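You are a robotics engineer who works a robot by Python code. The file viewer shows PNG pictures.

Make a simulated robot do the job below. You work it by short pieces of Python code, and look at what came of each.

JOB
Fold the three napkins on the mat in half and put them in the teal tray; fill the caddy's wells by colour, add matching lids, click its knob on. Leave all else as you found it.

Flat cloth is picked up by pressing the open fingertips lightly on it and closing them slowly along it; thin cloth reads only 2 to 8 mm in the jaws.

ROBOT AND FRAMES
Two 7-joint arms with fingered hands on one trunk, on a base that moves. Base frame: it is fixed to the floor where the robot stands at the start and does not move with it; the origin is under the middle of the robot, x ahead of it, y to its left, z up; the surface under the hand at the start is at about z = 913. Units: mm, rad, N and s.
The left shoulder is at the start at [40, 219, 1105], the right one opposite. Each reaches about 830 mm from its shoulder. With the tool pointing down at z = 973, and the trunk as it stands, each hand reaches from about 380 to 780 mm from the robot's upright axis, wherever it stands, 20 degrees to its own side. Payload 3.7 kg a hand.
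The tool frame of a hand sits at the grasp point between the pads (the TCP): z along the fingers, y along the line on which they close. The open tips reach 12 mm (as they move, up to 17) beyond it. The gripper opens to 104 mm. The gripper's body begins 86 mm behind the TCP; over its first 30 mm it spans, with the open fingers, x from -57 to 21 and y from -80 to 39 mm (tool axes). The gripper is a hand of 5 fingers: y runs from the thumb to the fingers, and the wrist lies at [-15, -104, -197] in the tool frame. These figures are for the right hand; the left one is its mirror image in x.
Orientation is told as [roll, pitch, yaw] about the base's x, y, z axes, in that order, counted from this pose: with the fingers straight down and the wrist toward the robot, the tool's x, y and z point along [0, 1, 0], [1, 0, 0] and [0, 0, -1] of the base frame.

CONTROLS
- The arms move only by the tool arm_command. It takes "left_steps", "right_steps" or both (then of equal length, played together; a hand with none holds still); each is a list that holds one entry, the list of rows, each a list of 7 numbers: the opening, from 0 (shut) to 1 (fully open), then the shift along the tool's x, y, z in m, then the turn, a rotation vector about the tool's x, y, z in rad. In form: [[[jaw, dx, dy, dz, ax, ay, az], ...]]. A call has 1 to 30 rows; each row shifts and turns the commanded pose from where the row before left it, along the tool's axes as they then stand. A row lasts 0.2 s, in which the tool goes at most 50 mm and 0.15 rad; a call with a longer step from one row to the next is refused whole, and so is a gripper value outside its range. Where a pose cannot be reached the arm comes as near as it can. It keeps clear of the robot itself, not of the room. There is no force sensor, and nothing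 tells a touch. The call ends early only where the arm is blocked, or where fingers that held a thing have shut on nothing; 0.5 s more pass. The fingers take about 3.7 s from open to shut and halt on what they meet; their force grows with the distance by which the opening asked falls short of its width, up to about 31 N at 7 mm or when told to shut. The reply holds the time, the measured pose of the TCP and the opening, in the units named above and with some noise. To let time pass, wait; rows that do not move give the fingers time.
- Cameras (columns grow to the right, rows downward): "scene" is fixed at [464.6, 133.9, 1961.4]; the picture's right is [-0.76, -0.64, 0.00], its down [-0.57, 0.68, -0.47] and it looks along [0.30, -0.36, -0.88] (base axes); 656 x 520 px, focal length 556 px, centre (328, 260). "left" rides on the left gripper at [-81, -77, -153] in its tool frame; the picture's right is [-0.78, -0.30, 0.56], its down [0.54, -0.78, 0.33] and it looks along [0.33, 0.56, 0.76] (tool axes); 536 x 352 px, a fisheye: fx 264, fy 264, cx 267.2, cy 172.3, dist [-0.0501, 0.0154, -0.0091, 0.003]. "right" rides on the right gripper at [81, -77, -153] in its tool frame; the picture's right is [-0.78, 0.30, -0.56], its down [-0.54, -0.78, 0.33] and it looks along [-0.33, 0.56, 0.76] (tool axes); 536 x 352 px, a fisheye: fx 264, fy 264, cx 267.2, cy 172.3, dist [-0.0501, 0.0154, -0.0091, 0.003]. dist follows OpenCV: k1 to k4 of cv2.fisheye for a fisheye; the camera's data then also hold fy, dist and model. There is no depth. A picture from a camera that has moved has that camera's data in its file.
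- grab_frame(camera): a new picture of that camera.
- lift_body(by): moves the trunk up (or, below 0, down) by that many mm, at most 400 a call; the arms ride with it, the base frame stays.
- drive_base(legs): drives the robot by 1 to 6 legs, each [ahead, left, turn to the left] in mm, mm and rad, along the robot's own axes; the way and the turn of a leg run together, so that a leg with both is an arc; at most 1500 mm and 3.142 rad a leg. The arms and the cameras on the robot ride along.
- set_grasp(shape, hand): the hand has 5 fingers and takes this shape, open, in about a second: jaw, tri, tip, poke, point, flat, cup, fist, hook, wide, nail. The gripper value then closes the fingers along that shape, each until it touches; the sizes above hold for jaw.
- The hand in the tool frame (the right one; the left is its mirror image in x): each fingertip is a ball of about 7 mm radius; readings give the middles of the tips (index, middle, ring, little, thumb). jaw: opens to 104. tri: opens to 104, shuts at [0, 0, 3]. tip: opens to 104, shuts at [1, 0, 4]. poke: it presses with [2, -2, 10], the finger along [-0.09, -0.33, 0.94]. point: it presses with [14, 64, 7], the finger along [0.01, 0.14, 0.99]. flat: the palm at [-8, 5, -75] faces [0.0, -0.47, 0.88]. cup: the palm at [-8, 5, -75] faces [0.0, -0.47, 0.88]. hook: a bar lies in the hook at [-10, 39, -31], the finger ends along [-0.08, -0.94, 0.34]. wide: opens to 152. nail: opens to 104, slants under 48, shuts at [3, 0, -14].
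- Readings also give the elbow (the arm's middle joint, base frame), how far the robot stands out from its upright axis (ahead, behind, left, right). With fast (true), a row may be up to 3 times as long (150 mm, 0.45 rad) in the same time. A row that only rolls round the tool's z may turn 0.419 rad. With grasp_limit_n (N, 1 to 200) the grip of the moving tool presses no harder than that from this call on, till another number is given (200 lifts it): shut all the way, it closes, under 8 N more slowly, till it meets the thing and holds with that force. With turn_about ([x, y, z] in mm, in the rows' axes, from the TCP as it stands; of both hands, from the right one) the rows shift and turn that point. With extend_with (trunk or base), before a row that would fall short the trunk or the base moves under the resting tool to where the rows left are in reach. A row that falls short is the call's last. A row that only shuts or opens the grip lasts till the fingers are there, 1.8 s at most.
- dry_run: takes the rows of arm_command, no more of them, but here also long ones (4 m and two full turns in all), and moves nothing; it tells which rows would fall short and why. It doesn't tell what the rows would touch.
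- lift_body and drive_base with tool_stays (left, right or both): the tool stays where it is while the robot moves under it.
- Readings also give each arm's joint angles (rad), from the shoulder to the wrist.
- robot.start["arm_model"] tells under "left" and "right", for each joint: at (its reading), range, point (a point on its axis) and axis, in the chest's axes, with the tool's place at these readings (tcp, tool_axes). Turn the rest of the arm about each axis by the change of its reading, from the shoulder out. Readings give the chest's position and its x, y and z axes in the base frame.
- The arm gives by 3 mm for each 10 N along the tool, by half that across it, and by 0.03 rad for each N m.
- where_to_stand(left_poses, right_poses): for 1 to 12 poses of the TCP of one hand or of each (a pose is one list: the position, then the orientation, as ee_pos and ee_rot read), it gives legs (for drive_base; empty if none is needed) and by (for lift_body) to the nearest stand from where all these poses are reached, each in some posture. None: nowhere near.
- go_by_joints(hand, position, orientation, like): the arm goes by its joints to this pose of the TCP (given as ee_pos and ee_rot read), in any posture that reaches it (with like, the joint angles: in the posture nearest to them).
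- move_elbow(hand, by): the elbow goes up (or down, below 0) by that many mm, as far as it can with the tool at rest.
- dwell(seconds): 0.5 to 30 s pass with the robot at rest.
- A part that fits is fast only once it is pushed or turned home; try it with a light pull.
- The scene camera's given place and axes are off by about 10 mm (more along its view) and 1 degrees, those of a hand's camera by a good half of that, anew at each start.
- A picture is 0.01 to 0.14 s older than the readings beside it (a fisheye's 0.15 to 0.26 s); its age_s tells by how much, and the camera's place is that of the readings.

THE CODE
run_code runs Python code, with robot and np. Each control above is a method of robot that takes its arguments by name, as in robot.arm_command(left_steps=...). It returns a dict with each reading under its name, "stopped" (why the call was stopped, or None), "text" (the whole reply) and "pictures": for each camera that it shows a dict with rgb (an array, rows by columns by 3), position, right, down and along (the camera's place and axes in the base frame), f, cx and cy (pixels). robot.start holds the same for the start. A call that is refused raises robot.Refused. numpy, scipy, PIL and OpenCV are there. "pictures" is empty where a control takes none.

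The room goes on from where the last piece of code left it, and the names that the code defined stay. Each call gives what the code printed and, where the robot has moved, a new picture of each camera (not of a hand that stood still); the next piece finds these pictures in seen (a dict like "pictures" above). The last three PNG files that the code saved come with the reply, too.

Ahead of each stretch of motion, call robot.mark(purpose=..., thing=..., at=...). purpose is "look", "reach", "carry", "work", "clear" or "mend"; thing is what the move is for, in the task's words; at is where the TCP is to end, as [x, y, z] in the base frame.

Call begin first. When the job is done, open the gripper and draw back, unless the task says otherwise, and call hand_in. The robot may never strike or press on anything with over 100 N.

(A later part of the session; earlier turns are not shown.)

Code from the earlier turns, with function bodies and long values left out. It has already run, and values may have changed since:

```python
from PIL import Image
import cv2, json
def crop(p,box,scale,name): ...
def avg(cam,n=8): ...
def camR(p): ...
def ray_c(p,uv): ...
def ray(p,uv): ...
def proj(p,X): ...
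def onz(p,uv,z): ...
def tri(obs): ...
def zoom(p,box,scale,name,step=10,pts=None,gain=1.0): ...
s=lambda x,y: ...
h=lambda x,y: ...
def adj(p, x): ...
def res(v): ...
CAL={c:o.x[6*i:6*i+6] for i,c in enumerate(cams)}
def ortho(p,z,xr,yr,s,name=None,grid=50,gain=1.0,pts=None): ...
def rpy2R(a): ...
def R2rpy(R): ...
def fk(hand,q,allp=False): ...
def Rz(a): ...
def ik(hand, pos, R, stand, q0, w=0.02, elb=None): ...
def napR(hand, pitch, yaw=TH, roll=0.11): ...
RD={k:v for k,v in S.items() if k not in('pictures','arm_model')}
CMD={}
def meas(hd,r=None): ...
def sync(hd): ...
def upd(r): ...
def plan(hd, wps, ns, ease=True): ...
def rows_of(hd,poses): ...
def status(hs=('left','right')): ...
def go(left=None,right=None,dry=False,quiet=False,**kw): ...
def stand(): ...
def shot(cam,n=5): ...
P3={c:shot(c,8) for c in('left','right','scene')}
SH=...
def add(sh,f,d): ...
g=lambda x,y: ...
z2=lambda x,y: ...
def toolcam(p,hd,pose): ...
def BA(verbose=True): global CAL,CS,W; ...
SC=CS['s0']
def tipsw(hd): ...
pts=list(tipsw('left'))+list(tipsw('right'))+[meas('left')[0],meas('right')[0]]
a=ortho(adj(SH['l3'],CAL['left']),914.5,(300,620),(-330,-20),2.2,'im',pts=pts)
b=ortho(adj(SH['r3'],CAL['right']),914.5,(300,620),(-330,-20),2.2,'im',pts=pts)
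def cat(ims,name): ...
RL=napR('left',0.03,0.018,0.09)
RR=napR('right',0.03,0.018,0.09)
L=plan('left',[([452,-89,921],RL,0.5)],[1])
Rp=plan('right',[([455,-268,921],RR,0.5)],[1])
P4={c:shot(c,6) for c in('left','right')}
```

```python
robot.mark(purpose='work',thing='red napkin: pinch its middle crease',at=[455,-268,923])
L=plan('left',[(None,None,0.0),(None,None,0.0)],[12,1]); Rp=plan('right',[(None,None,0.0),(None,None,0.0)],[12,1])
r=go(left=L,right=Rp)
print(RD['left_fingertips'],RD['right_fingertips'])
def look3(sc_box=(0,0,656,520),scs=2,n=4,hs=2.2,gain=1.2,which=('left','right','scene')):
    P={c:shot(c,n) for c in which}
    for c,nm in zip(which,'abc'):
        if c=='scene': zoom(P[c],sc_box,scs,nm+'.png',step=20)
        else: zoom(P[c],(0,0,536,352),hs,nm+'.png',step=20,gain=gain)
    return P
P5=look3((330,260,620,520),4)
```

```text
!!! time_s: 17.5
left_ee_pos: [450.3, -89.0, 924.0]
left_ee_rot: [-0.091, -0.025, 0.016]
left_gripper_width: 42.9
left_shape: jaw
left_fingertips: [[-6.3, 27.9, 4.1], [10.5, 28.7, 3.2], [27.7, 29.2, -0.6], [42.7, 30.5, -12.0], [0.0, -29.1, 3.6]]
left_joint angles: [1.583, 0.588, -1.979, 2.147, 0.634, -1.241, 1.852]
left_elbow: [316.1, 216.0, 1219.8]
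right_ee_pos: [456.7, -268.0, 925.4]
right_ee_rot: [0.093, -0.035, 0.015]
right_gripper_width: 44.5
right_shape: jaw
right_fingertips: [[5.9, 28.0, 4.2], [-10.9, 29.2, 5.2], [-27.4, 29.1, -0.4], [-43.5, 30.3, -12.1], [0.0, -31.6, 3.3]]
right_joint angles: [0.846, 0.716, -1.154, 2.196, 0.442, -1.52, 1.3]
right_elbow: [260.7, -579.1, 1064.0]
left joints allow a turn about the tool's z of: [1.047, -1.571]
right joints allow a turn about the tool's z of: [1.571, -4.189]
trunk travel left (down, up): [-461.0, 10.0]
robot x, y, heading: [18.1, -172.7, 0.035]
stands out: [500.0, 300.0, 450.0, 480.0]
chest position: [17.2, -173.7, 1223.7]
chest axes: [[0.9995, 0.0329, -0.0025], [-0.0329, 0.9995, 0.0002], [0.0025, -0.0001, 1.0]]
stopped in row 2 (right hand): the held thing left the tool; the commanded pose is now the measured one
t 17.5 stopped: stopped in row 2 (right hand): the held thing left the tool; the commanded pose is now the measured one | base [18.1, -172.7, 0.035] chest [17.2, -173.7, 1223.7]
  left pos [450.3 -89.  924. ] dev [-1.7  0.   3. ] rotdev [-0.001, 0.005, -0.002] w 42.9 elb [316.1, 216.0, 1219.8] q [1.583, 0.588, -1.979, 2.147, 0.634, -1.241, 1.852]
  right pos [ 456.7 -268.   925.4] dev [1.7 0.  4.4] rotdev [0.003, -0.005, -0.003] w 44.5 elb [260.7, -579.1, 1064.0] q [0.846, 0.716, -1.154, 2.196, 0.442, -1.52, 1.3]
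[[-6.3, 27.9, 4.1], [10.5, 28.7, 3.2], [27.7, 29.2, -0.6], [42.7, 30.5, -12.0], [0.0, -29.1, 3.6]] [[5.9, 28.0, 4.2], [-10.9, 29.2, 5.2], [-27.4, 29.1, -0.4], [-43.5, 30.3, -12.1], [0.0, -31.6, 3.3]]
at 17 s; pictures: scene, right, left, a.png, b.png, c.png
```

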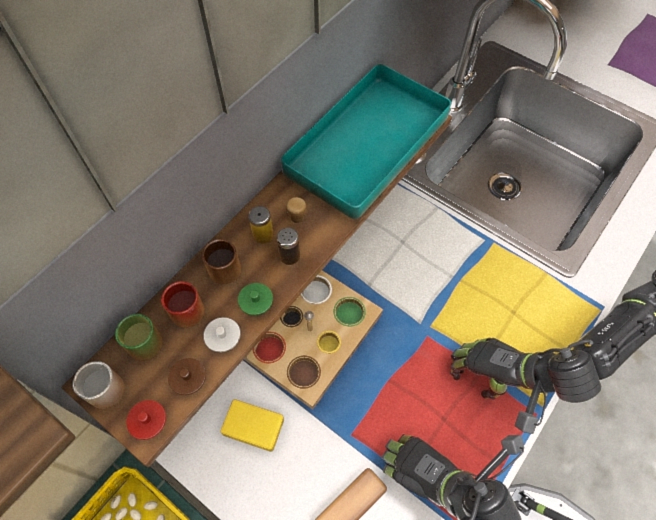

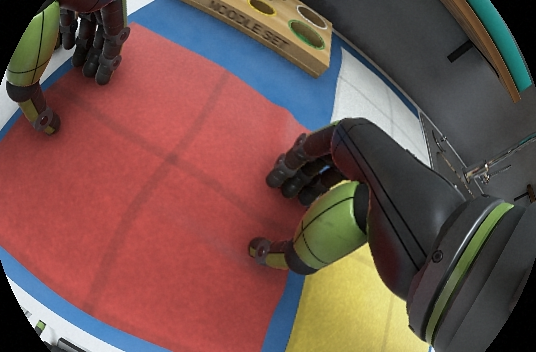

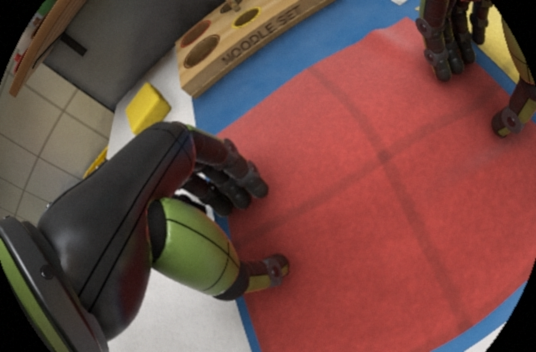

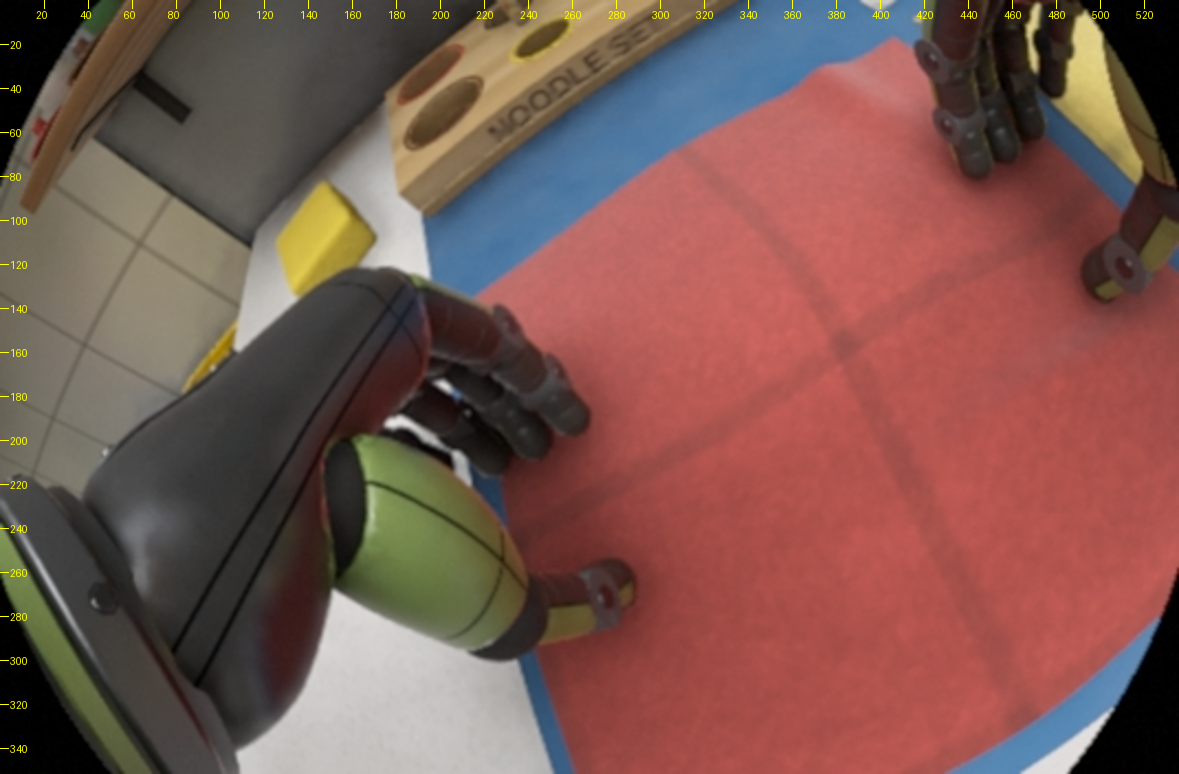

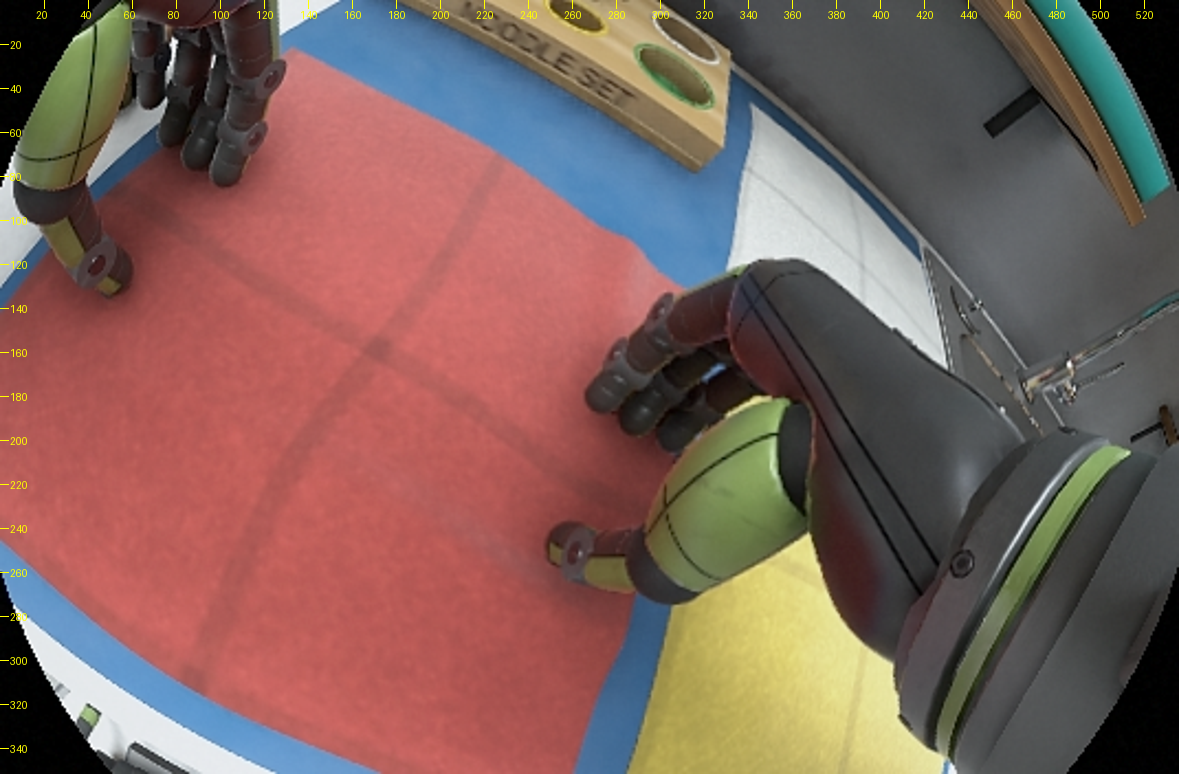

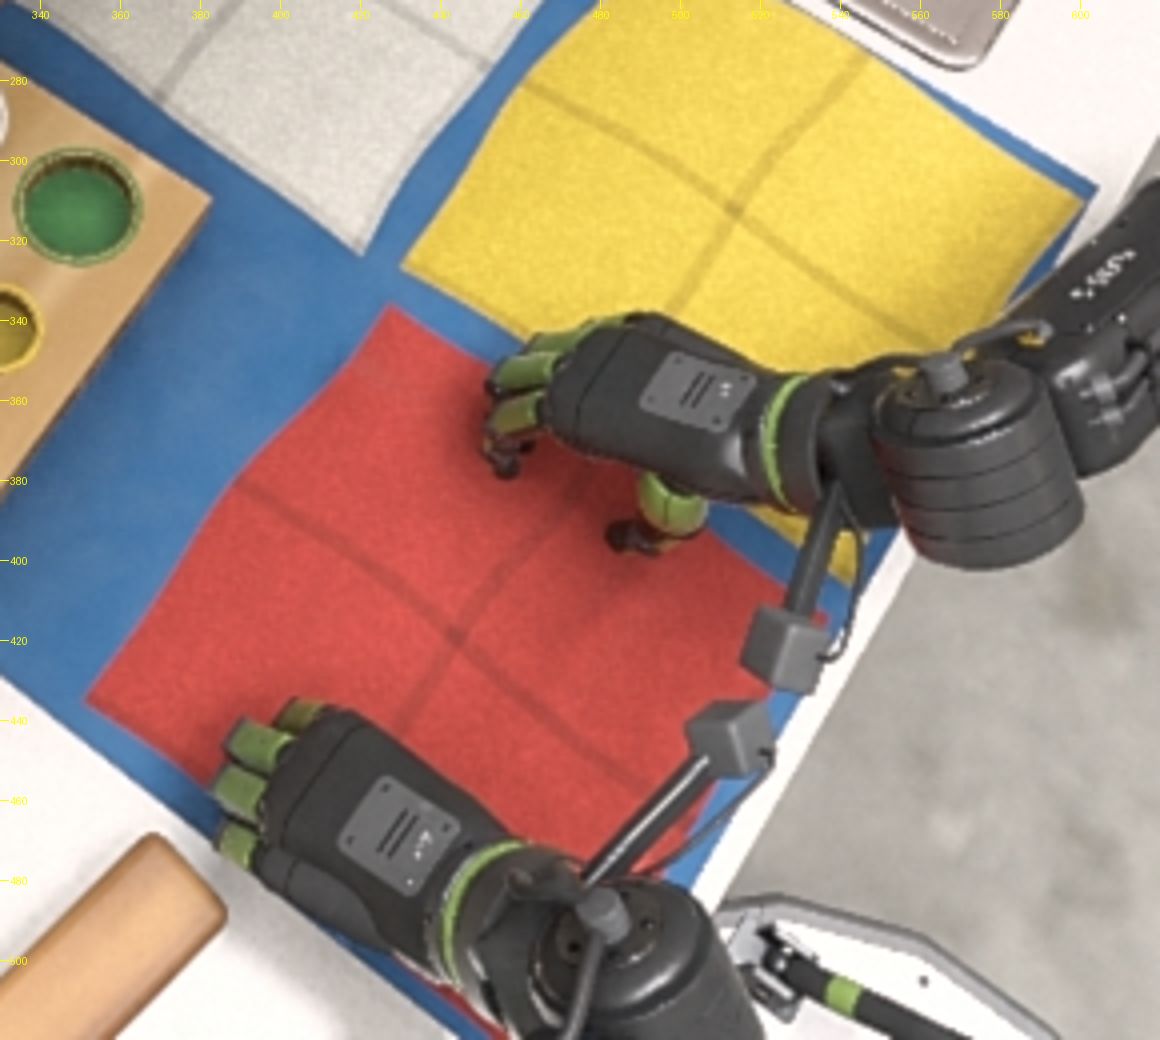

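```python
r=robot.dry_run(left_steps=[[[0.41,0,0,0,0,0,0]]],right_steps=[[[0.41,0,0,0,0,0,0]]]); print(r['text']); print(r.keys())
print(tipsw('left'),tipsw('right'))
```

```text
every row is in reach
left fingertips at the last pose, as now bent (base frame): [[478.0, -95.0, 921.0], [478.0, -78.0, 920.0], [479.0, -61.0, 922.0], [480.0, -45.0, 933.0], [421.0, -90.0, 920.0]]
right fingertips at the last pose, as now bent (base frame): [[484.0, -261.0, 922.0], [486.0, -278.0, 919.0], [486.0, -294.0, 923.0], [488.0, -311.0, 933.0], [425.0, -268.0, 920.0]]
dict_keys(['stopped', 'text', 'every row is in reach', 'left fingertips at the last pose, as now bent (base frame)', 'right fingertips at the last pose, as now bent (base frame)', 'pictures'])
[[478.4 -95.2 921.2]
 [478.9 -78.4 920.6]
 [479.1 -60.9 922.8]
 [479.9 -44.9 932.8]
 [421.3 -89.8 919.7]] [[ 484.7 -261.3  922.7]
 [ 486.3 -277.9  920.2]
 [ 486.3 -294.9  924.3]
 [ 487.4 -312.   934.5]
 [ 425.2 -268.2  921. ]]
at 17 s; pictures: scene
```

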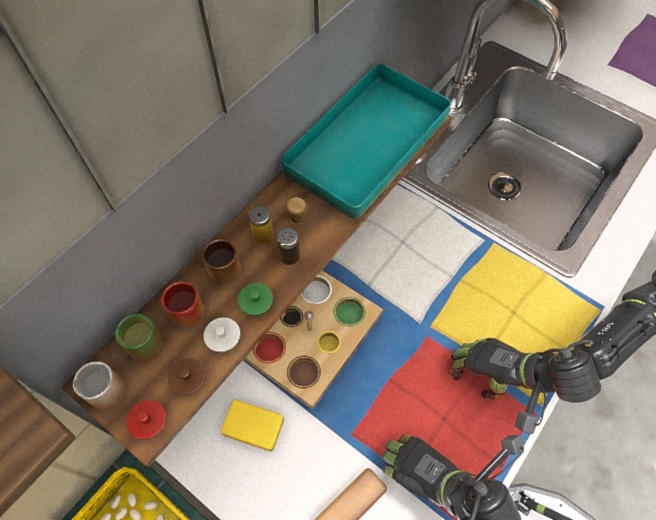

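```python
for hd in('left','right'):
    sync(hd); CMD[hd]=(CMD[hd][0],CMD[hd][1],0.42)
CMD['right']=(CMD['right'][0]+[-0.5,0,-1],CMD['right'][1],0.42)
L=plan('left',[([451,-89,921],RL,0.42),(None,None,0.0),(None,None,0.0)],[1,10,1]); Rp=plan('right',[([455.5,-268,922],RR,0.42),(None,None,0.0),(None,None,0.0)],[1,10,1])
r=go(left=L,right=Rp)
print(RD['left_fingertips'],RD['right_fingertips'])
P5=look3((330,260,620,520),4)
```

```text
!!! time_s: 22.9
left_ee_pos: [450.7, -89.8, 923.5]
left_ee_rot: [-0.091, -0.016, 0.014]
left_gripper_width: 33.8
left_shape: jaw
left_fingertips: [[-6.4, 24.0, 3.7], [10.8, 24.3, 3.2], [28.3, 25.3, 0.1], [42.9, 27.3, -11.8], [-1.0, -21.4, 2.6]]
left_joint angles: [1.583, 0.586, -1.976, 2.14, 0.646, -1.236, 1.845]
left_elbow: [316.1, 216.0, 1219.8]
right_ee_pos: [457.4, -267.8, 925.0]
right_ee_rot: [0.087, -0.031, 0.018]
right_gripper_width: 35.5
right_shape: jaw
right_fingertips: [[6.1, 23.9, 3.5], [-11.1, 24.9, 4.2], [-26.8, 24.8, -0.6], [-42.7, 27.6, -12.2], [-0.4, -25.4, 2.5]]
right_joint angles: [0.848, 0.712, -1.154, 2.192, 0.445, -1.524, 1.295]
right_elbow: [262.1, -577.9, 1064.1]
left joints allow a turn about the tool's z of: [1.047, -1.571]
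right joints allow a turn about the tool's z of: [1.571, -4.189]
trunk travel left (down, up): [-461.0, 10.0]
robot x, y, heading: [18.1, -172.7, 0.035]
stands out: [500.0, 300.0, 450.0, 480.0]
chest position: [17.7, -173.7, 1223.7]
chest axes: [[0.9995, 0.0328, -0.0029], [-0.0328, 0.9995, 0.0002], [0.0029, -0.0001, 1.0]]
stopped in row 3 (right hand): the held thing left the tool; the commanded pose is now the measured one
t 22.9 stopped: stopped in row 3 (right hand): the held thing left the tool; the commanded pose is now the measured one | base [18.1, -172.7, 0.035] chest [17.7, -173.7, 1223.7]
  left pos [450.7 -89.8 923.5] dev [-0.3 -0.8  2.5] rotdev [-0.001, 0.014, -0.004] w 33.8 elb [316.1, 216.0, 1219.8] q [1.583, 0.586, -1.976, 2.14, 0.646, -1.236, 1.845]
  right pos [ 457.4 -267.8  925. ] dev [1.9 0.2 3. ] rotdev [-0.003, -0.001, -0.0] w 35.5 elb [262.1, -577.9, 1064.1] q [0.848, 0.712, -1.154, 2.192, 0.445, -1.524, 1.295]
[[-6.4, 24.0, 3.7], [10.8, 24.3, 3.2], [28.3, 25.3, 0.1], [42.9, 27.3, -11.8], [-1.0, -21.4, 2.6]] [[6.1, 23.9, 3.5], [-11.1, 24.9, 4.2], [-26.8, 24.8, -0.6], [-42.7, 27.6, -12.2], [-0.4, -25.4, 2.5]]
at 23 s; pictures: scene, right, left, a.png, b.png, c.png
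```

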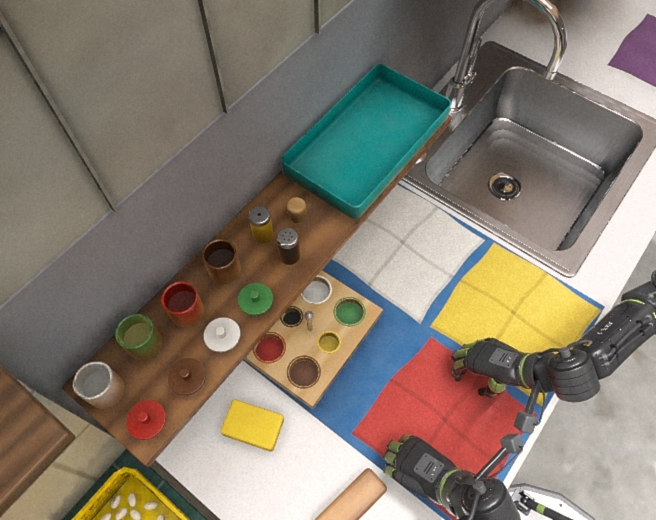

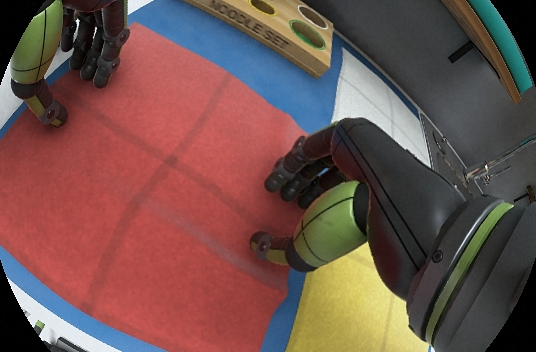

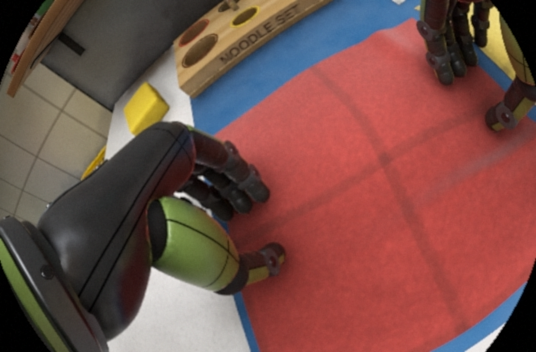

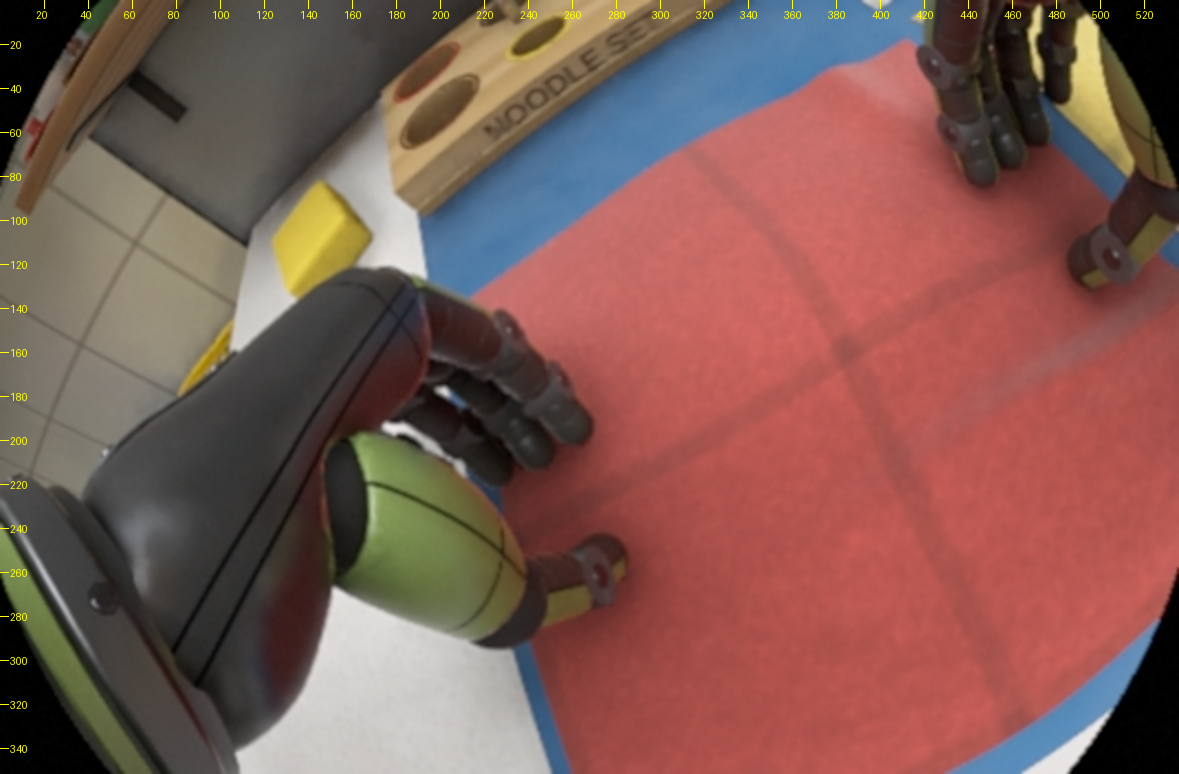

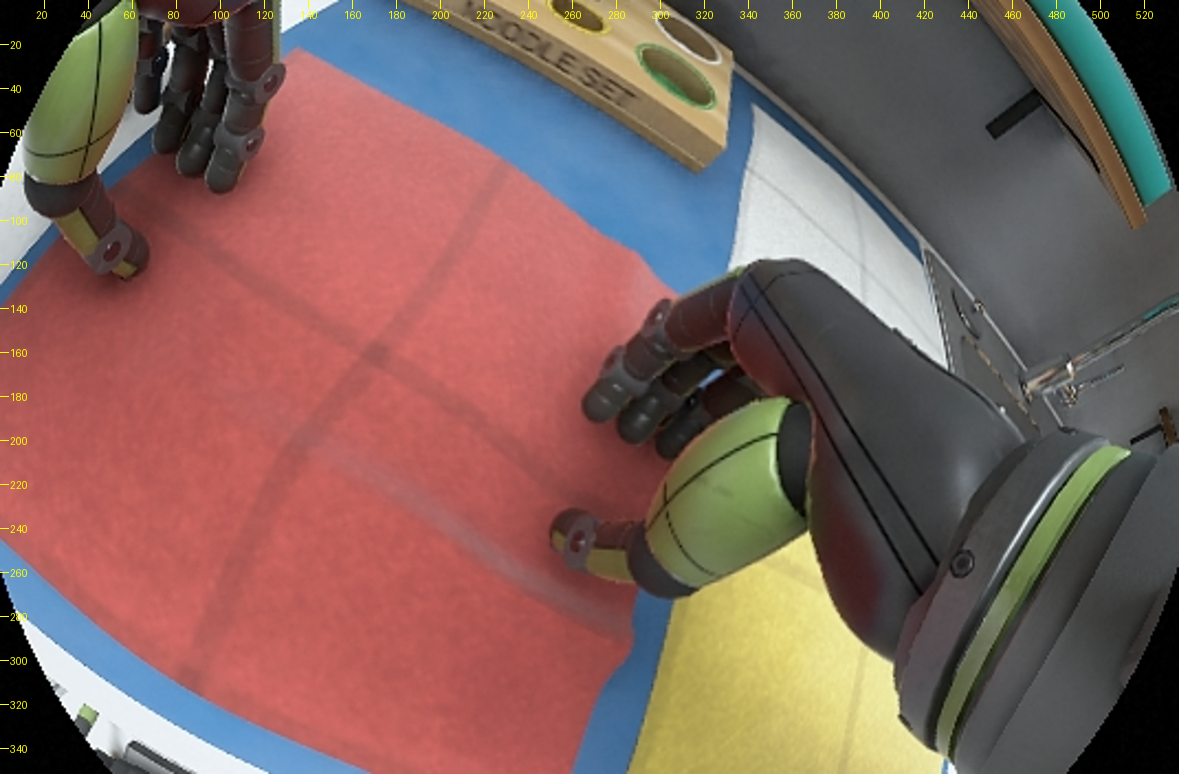

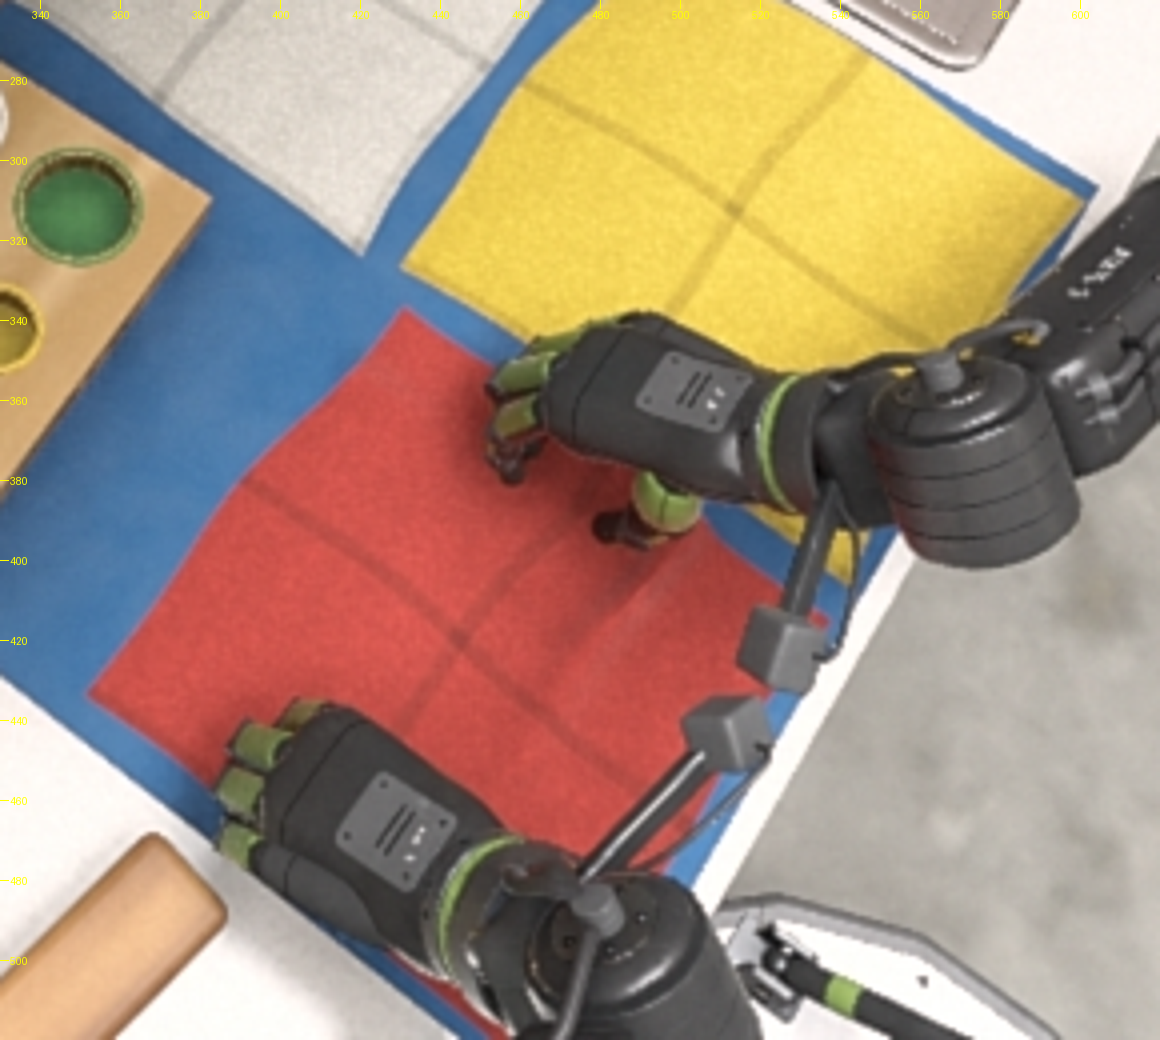

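```python
ims=[]
for c in('right','left'):
    row=[]
    for P in(P4,P5):
        a=ortho(P[c],914.5,(310,600),(-320,-30),2.3).astype(float)
        g_=a[...,0]; g_=cv2.GaussianBlur(g_,(0,0),1.2); bg=cv2.GaussianBlur(g_,(0,0),14)
        row.append(Image.fromarray(np.clip(128+(g_-bg)*9,0,255).astype(np.uint8)).convert('RGB'))
    cat(row,{'right':'a.png','left':'b.png'}[c])
zoom(P5['right'],(0,20,160,160),6,'c.png',gain=1.5)
```

```text
at 23 s; pictures: a.png, b.png, c.png
```

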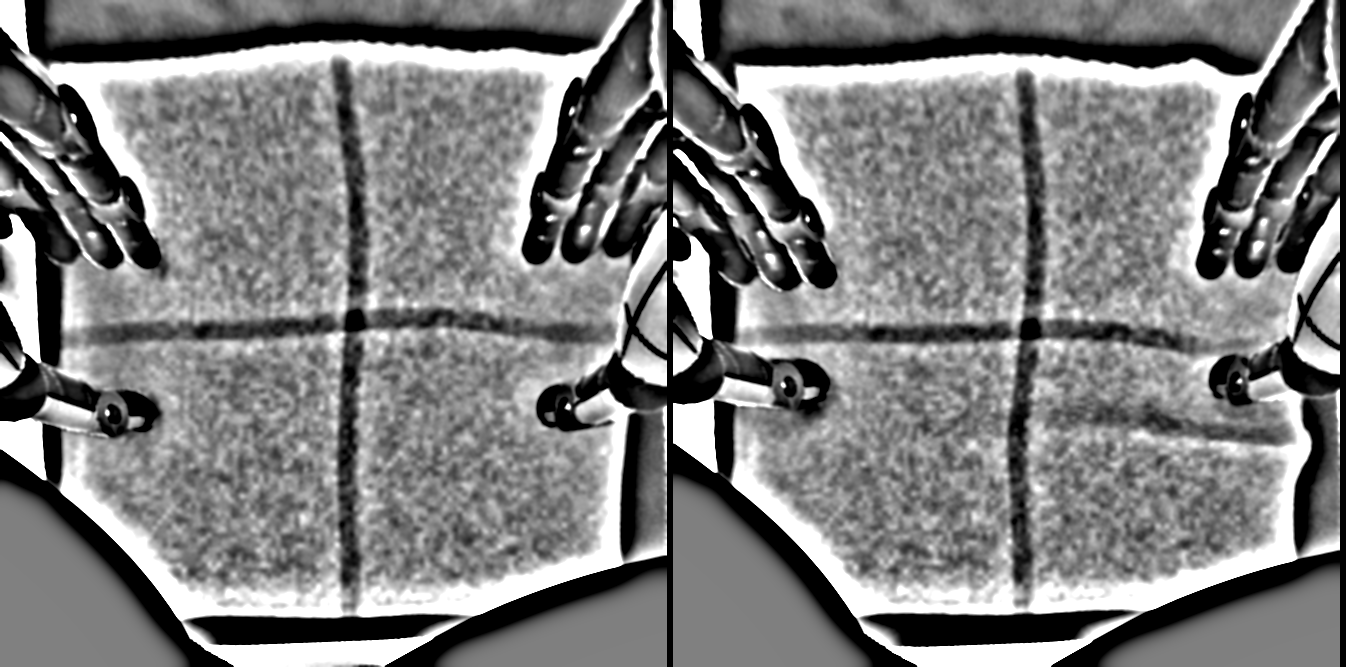

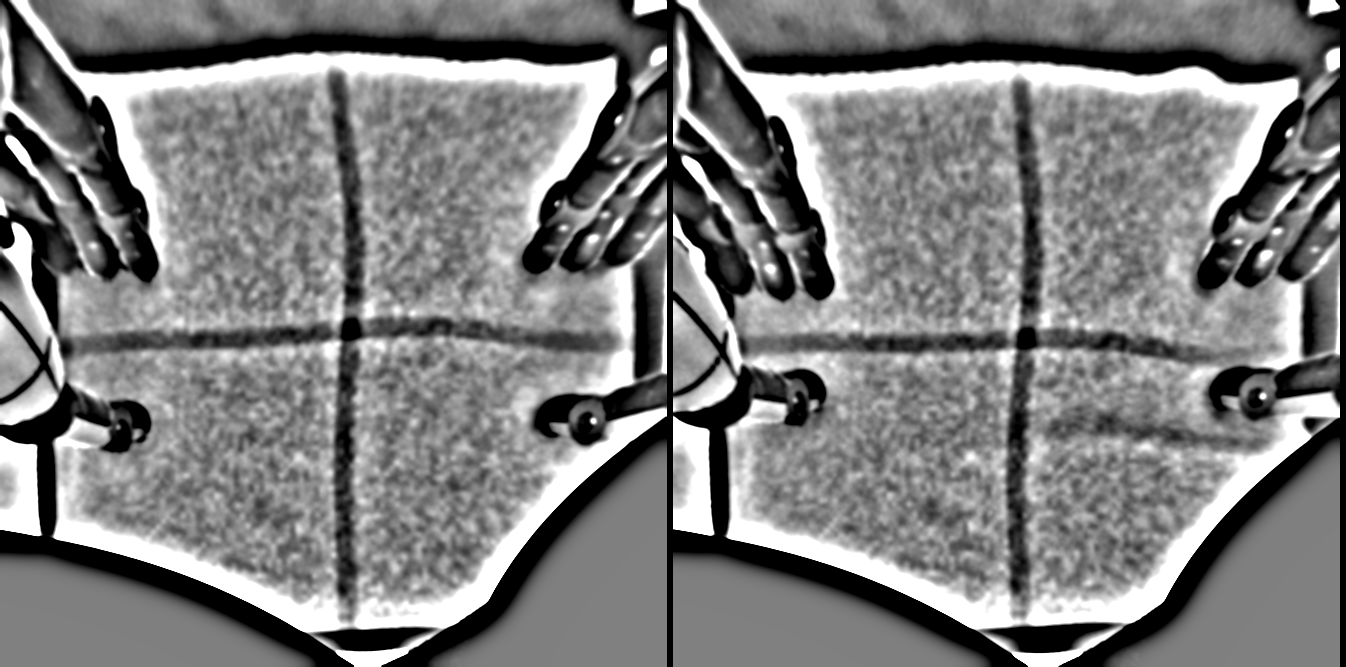

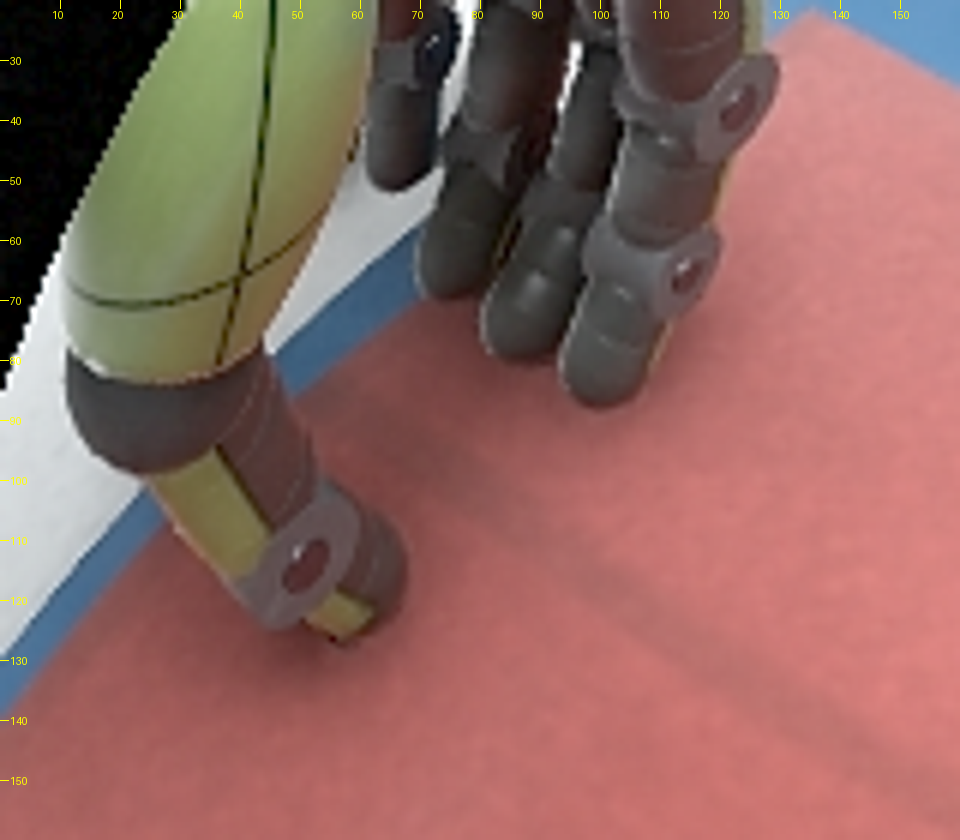

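```python
Q={c:shot(c,16) for c in('left','right')}
def tz(p,box,sc_,pts=None,gain=1.6):
    zoom(p,box,sc_,'t.png',pts=pts,gain=gain); return Image.open('t.png').copy()
tl,tr=tipsw('left'),tipsw('right')
cat([tz(Q['right'],(20,80,80,140),11,proj(Q['right'],tl)),tz(Q['left'],(235,228,295,288),11,proj(Q['left'],tl))],'a.png')
cat([tz(Q['left'],(475,85,535,145),11,proj(Q['left'],tr)),tz(Q['right'],(240,215,300,275),11,proj(Q['right'],tr))],'b.png')
```

```text
at 23 s; pictures: a.png, t.png, b.png
```

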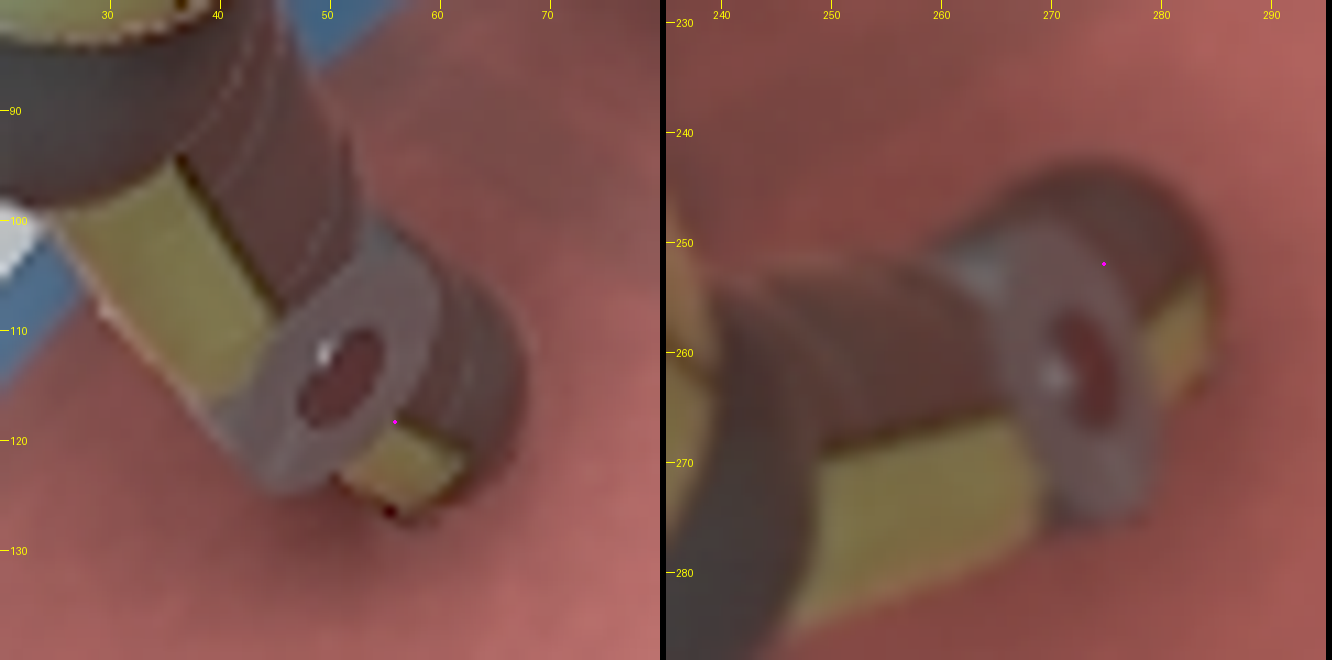

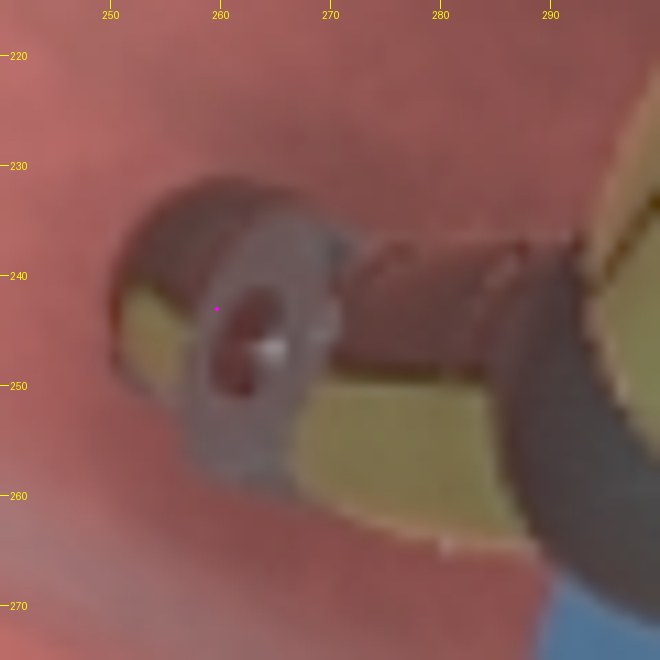

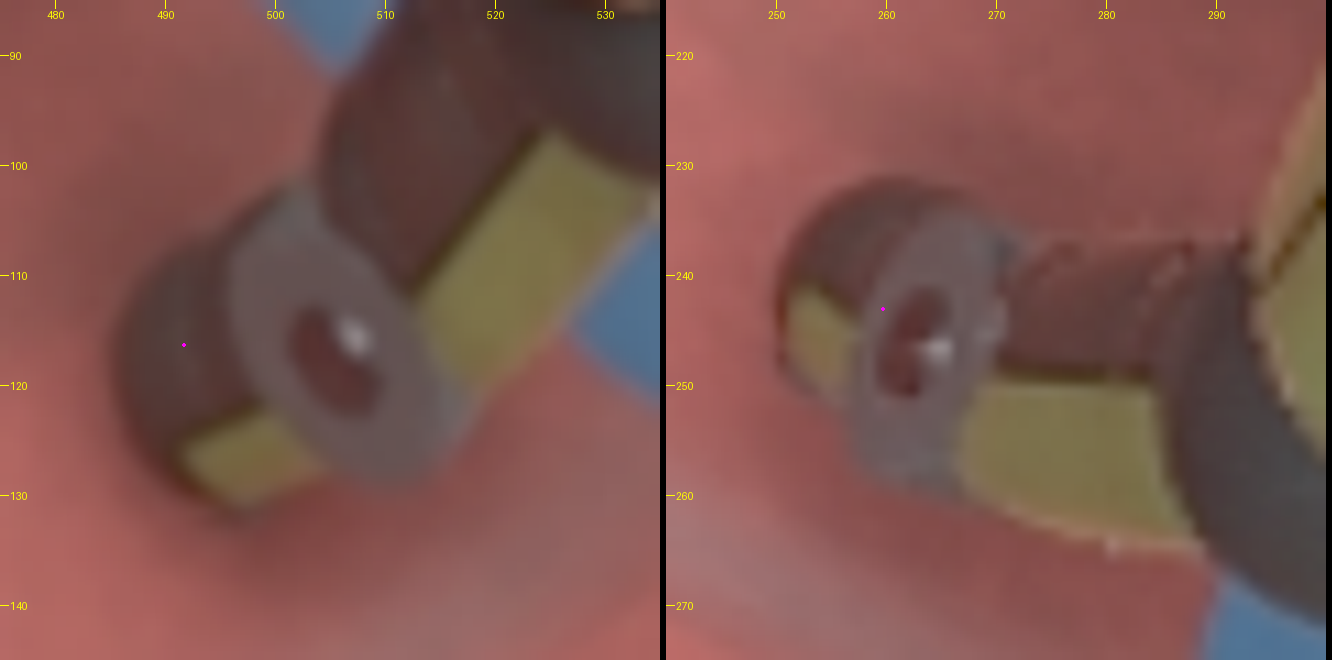

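```python
def totool(hd,X):
    p,R=meas(hd); return R.T@(np.array(X)-p)
for nm,hd,a,b in [('R IP','right',(505.5,117.7),(262.6,246.1)),('R nail end lo','right',(497.3,131.2),(250.9,247.5)),('R nail end hi','right',(491.5,126.3),(251.8,241)),('R prox','right',(524.5,96.5),(285,250)),('R ball','right',(494.5,118),(261.5,242.5)),
    ('L IP','left',(273,261.7),(51,114.5)),('L nail end lo','left',(284.3,261),(57,127)),('L nail end hi','left',(283.5,253),(62.5,121.7)),('L ball','left',(274,253.5),(58.5,114.5))]:
    X,e=tri([(Q['left'],a),(Q['right'],b)]); print(nm,X,totool(hd,X),e)
print(tl,tr)
cat([tz(Q['right'],(70,30,130,90),11,proj(Q['right'],tl)),tz(Q['left'],(215,160,275,220),11,proj(Q['left'],tl))],'a.png')
cat([tz(Q['left'],(425,35,485,95),11,proj(Q['left'],tr)),tz(Q['right'],(258,150,318,210),11,proj(Q['right'],tr))],'b.png')
```

```text
R IP [ 418.7 -259.4  947. ] [ 11.1 -37.8 -22.3] [array([-1. , -3.2]), array([-2.1,  2.3])]
R nail end lo [ 420.9 -259.3  929.6] [  9.6 -36.2  -4.9] [array([-0.9, -3.1]), array([-2. ,  2.2])]
R nail end hi [ 426.3 -259.1  927.8] [  9.5 -30.8  -3. ] [array([-0.9, -2.8]), array([-1.8,  2. ])]
R prox [ 412.4 -261.   972.2] [ 11.8 -43.4 -47.8] [array([-1.2, -3.3]), array([-2.1,  2.5])]
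R ball [ 429.9 -267.3  925.8] [  1.2 -27.4  -1.6] [array([-0.7, -2.1]), array([-1.3,  1.6])]
L IP [420.4 -96.5 937.8] [ -7.6 -30.2 -14.1] [array([-0.2, -3.6]), array([-2.5,  1.9])]
L nail end lo [424.  -94.7 916.7] [ -3.9 -26.8   6.8] [array([-0.2, -3.1]), array([-2.1,  1.7])]
L nail end hi [428.6 -97.2 919.8] [ -6.8 -22.2   4. ] [array([-0.3, -3.3]), array([-2.3,  1.8])]
L ball [429.6 -92.4 923.8] [ -2.3 -21.1  -0.4] [array([-0.3, -3.1]), array([-2.2,  1.7])]
[[474.8 -96.2 920.8]
 [474.9 -79.  919.7]
 [475.6 -61.3 921.2]
 [477.3 -45.6 931.8]
 [429.4 -91.3 920.7]] [[ 481.3 -261.   922.8]
 [ 482.6 -278.   920.6]
 [ 482.7 -294.1  924. ]
 [ 485.5 -310.9  934.3]
 [ 432.1 -268.4  921.7]]
at 23 s; pictures: a.png, t.png, b.png
```

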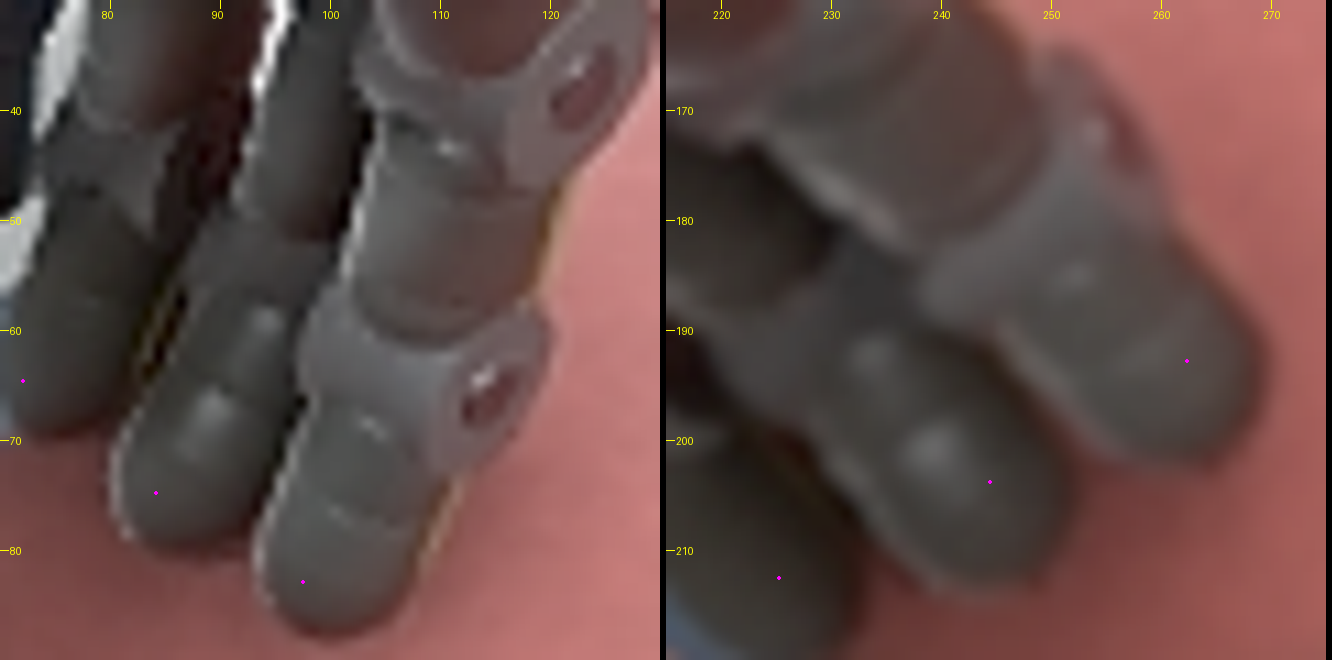

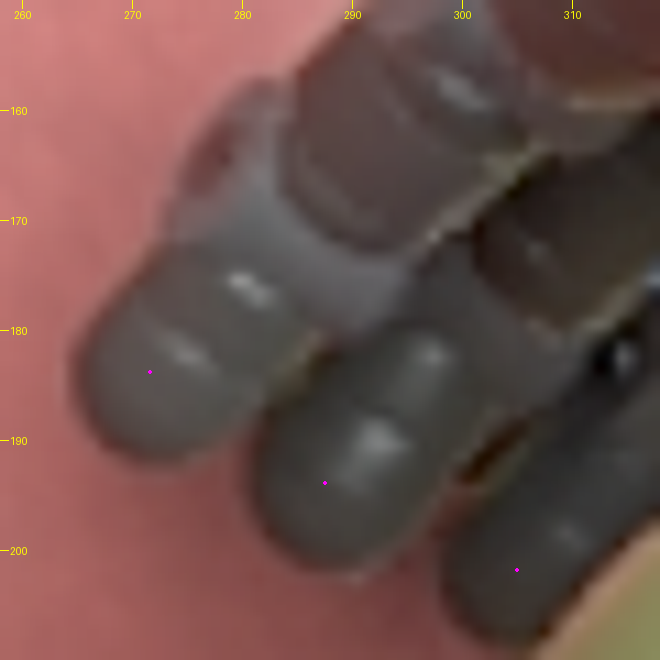

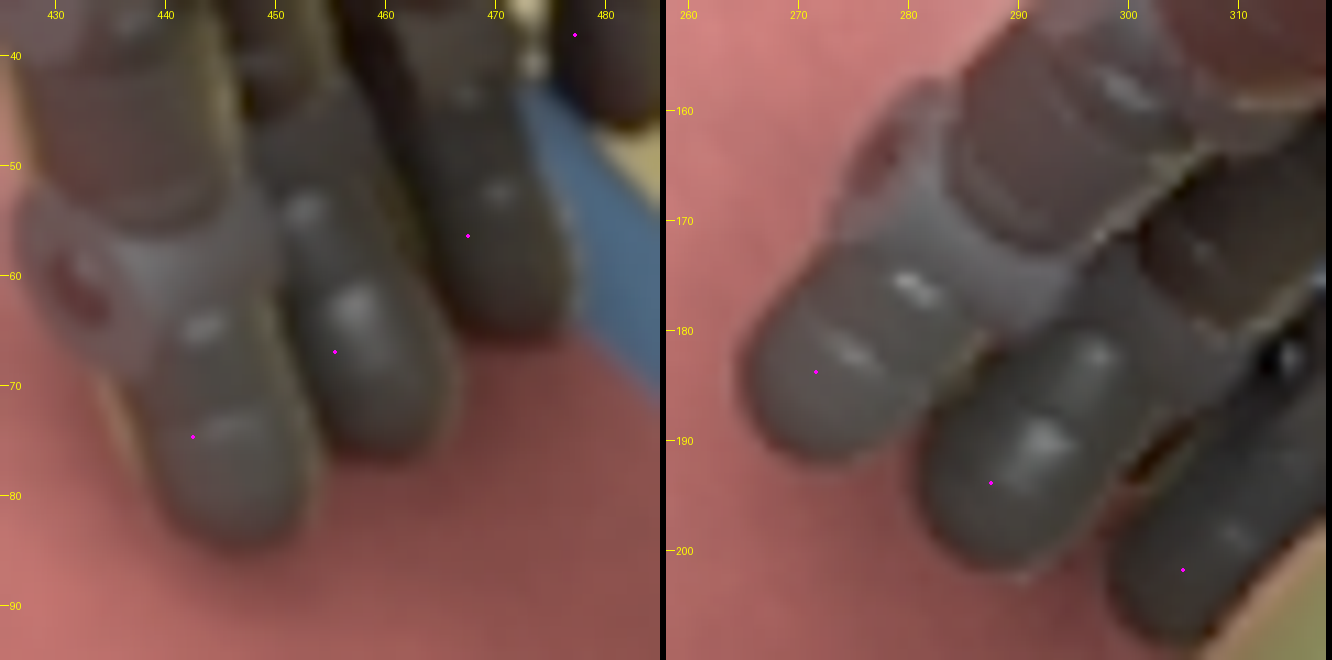

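```python
for hd in('left','right'):
    sync(hd); CMD[hd]=(CMD[hd][0],CMD[hd][1],0.336)
RL=napR('left',0.025,0.018,0.09); RR=napR('right',0.045,0.018,0.09)
robot.mark(purpose='mend',thing='red napkin: wider pinch',at=[451,-268,922])
L=plan('left',[([451,-89,933],RL,0.336),([451,-89,933],RL,0.82),([451,-89,919.5],RL,0.82)],[2,9,4])
Rp=plan('right',[([452,-268,936],RR,0.336),([451,-268,936],RR,0.82),([451,-268,920],RR,0.82)],[2,9,4])
r=go(left=L,right=Rp)
print(RD['left_fingertips'],RD['right_fingertips']); print(tipsw('left'),tipsw('right'))
P6=look3((330,260,620,520),4,which=('left','right'))
```

```text
t 28.3 stopped: None | base [18.1, -172.7, 0.035] chest [15.6, -173.4, 1223.8]
  left pos [451.  -89.4 922.9] dev [ 0.  -0.4  3.4] rotdev [-0.002, -0.0, -0.004] w 83.4 elb [314.9, 216.9, 1217.0] q [1.571, 0.592, -1.97, 2.136, 0.628, -1.234, 1.841]
  right pos [ 450.2 -267.5  924.1] dev [-0.8  0.5  4.1] rotdev [0.002, 0.01, 0.001] w 84.0 elb [258.0, -579.9, 1061.0] q [0.831, 0.719, -1.15, 2.211, 0.433, -1.524, 1.302]
[[-5.3, 49.4, 4.0], [10.9, 50.5, 3.3], [28.0, 49.9, 0.0], [41.7, 48.7, -14.3], [1.7, -50.9, 3.1]] [[5.7, 50.3, 3.6], [-11.5, 50.0, 4.1], [-28.1, 50.7, 0.1], [-42.1, 49.4, -14.9], [0.1, -53.3, 2.3]]
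[[500.5 -94.4 920.6]
 [501.4 -78.1 919.9]
 [500.6 -60.8 921.6]
 [498.8 -45.9 934.5]
 [400.2 -88.7 918.4]] [[ 500.5 -260.5  922.8]
 [ 500.6 -277.6  920.7]
 [ 501.5 -294.5  923.2]
 [ 500.  -309.9  936.8]
 [ 397.  -268.2  920. ]]
at 28 s; pictures: scene, right, left, a.png, b.png
```

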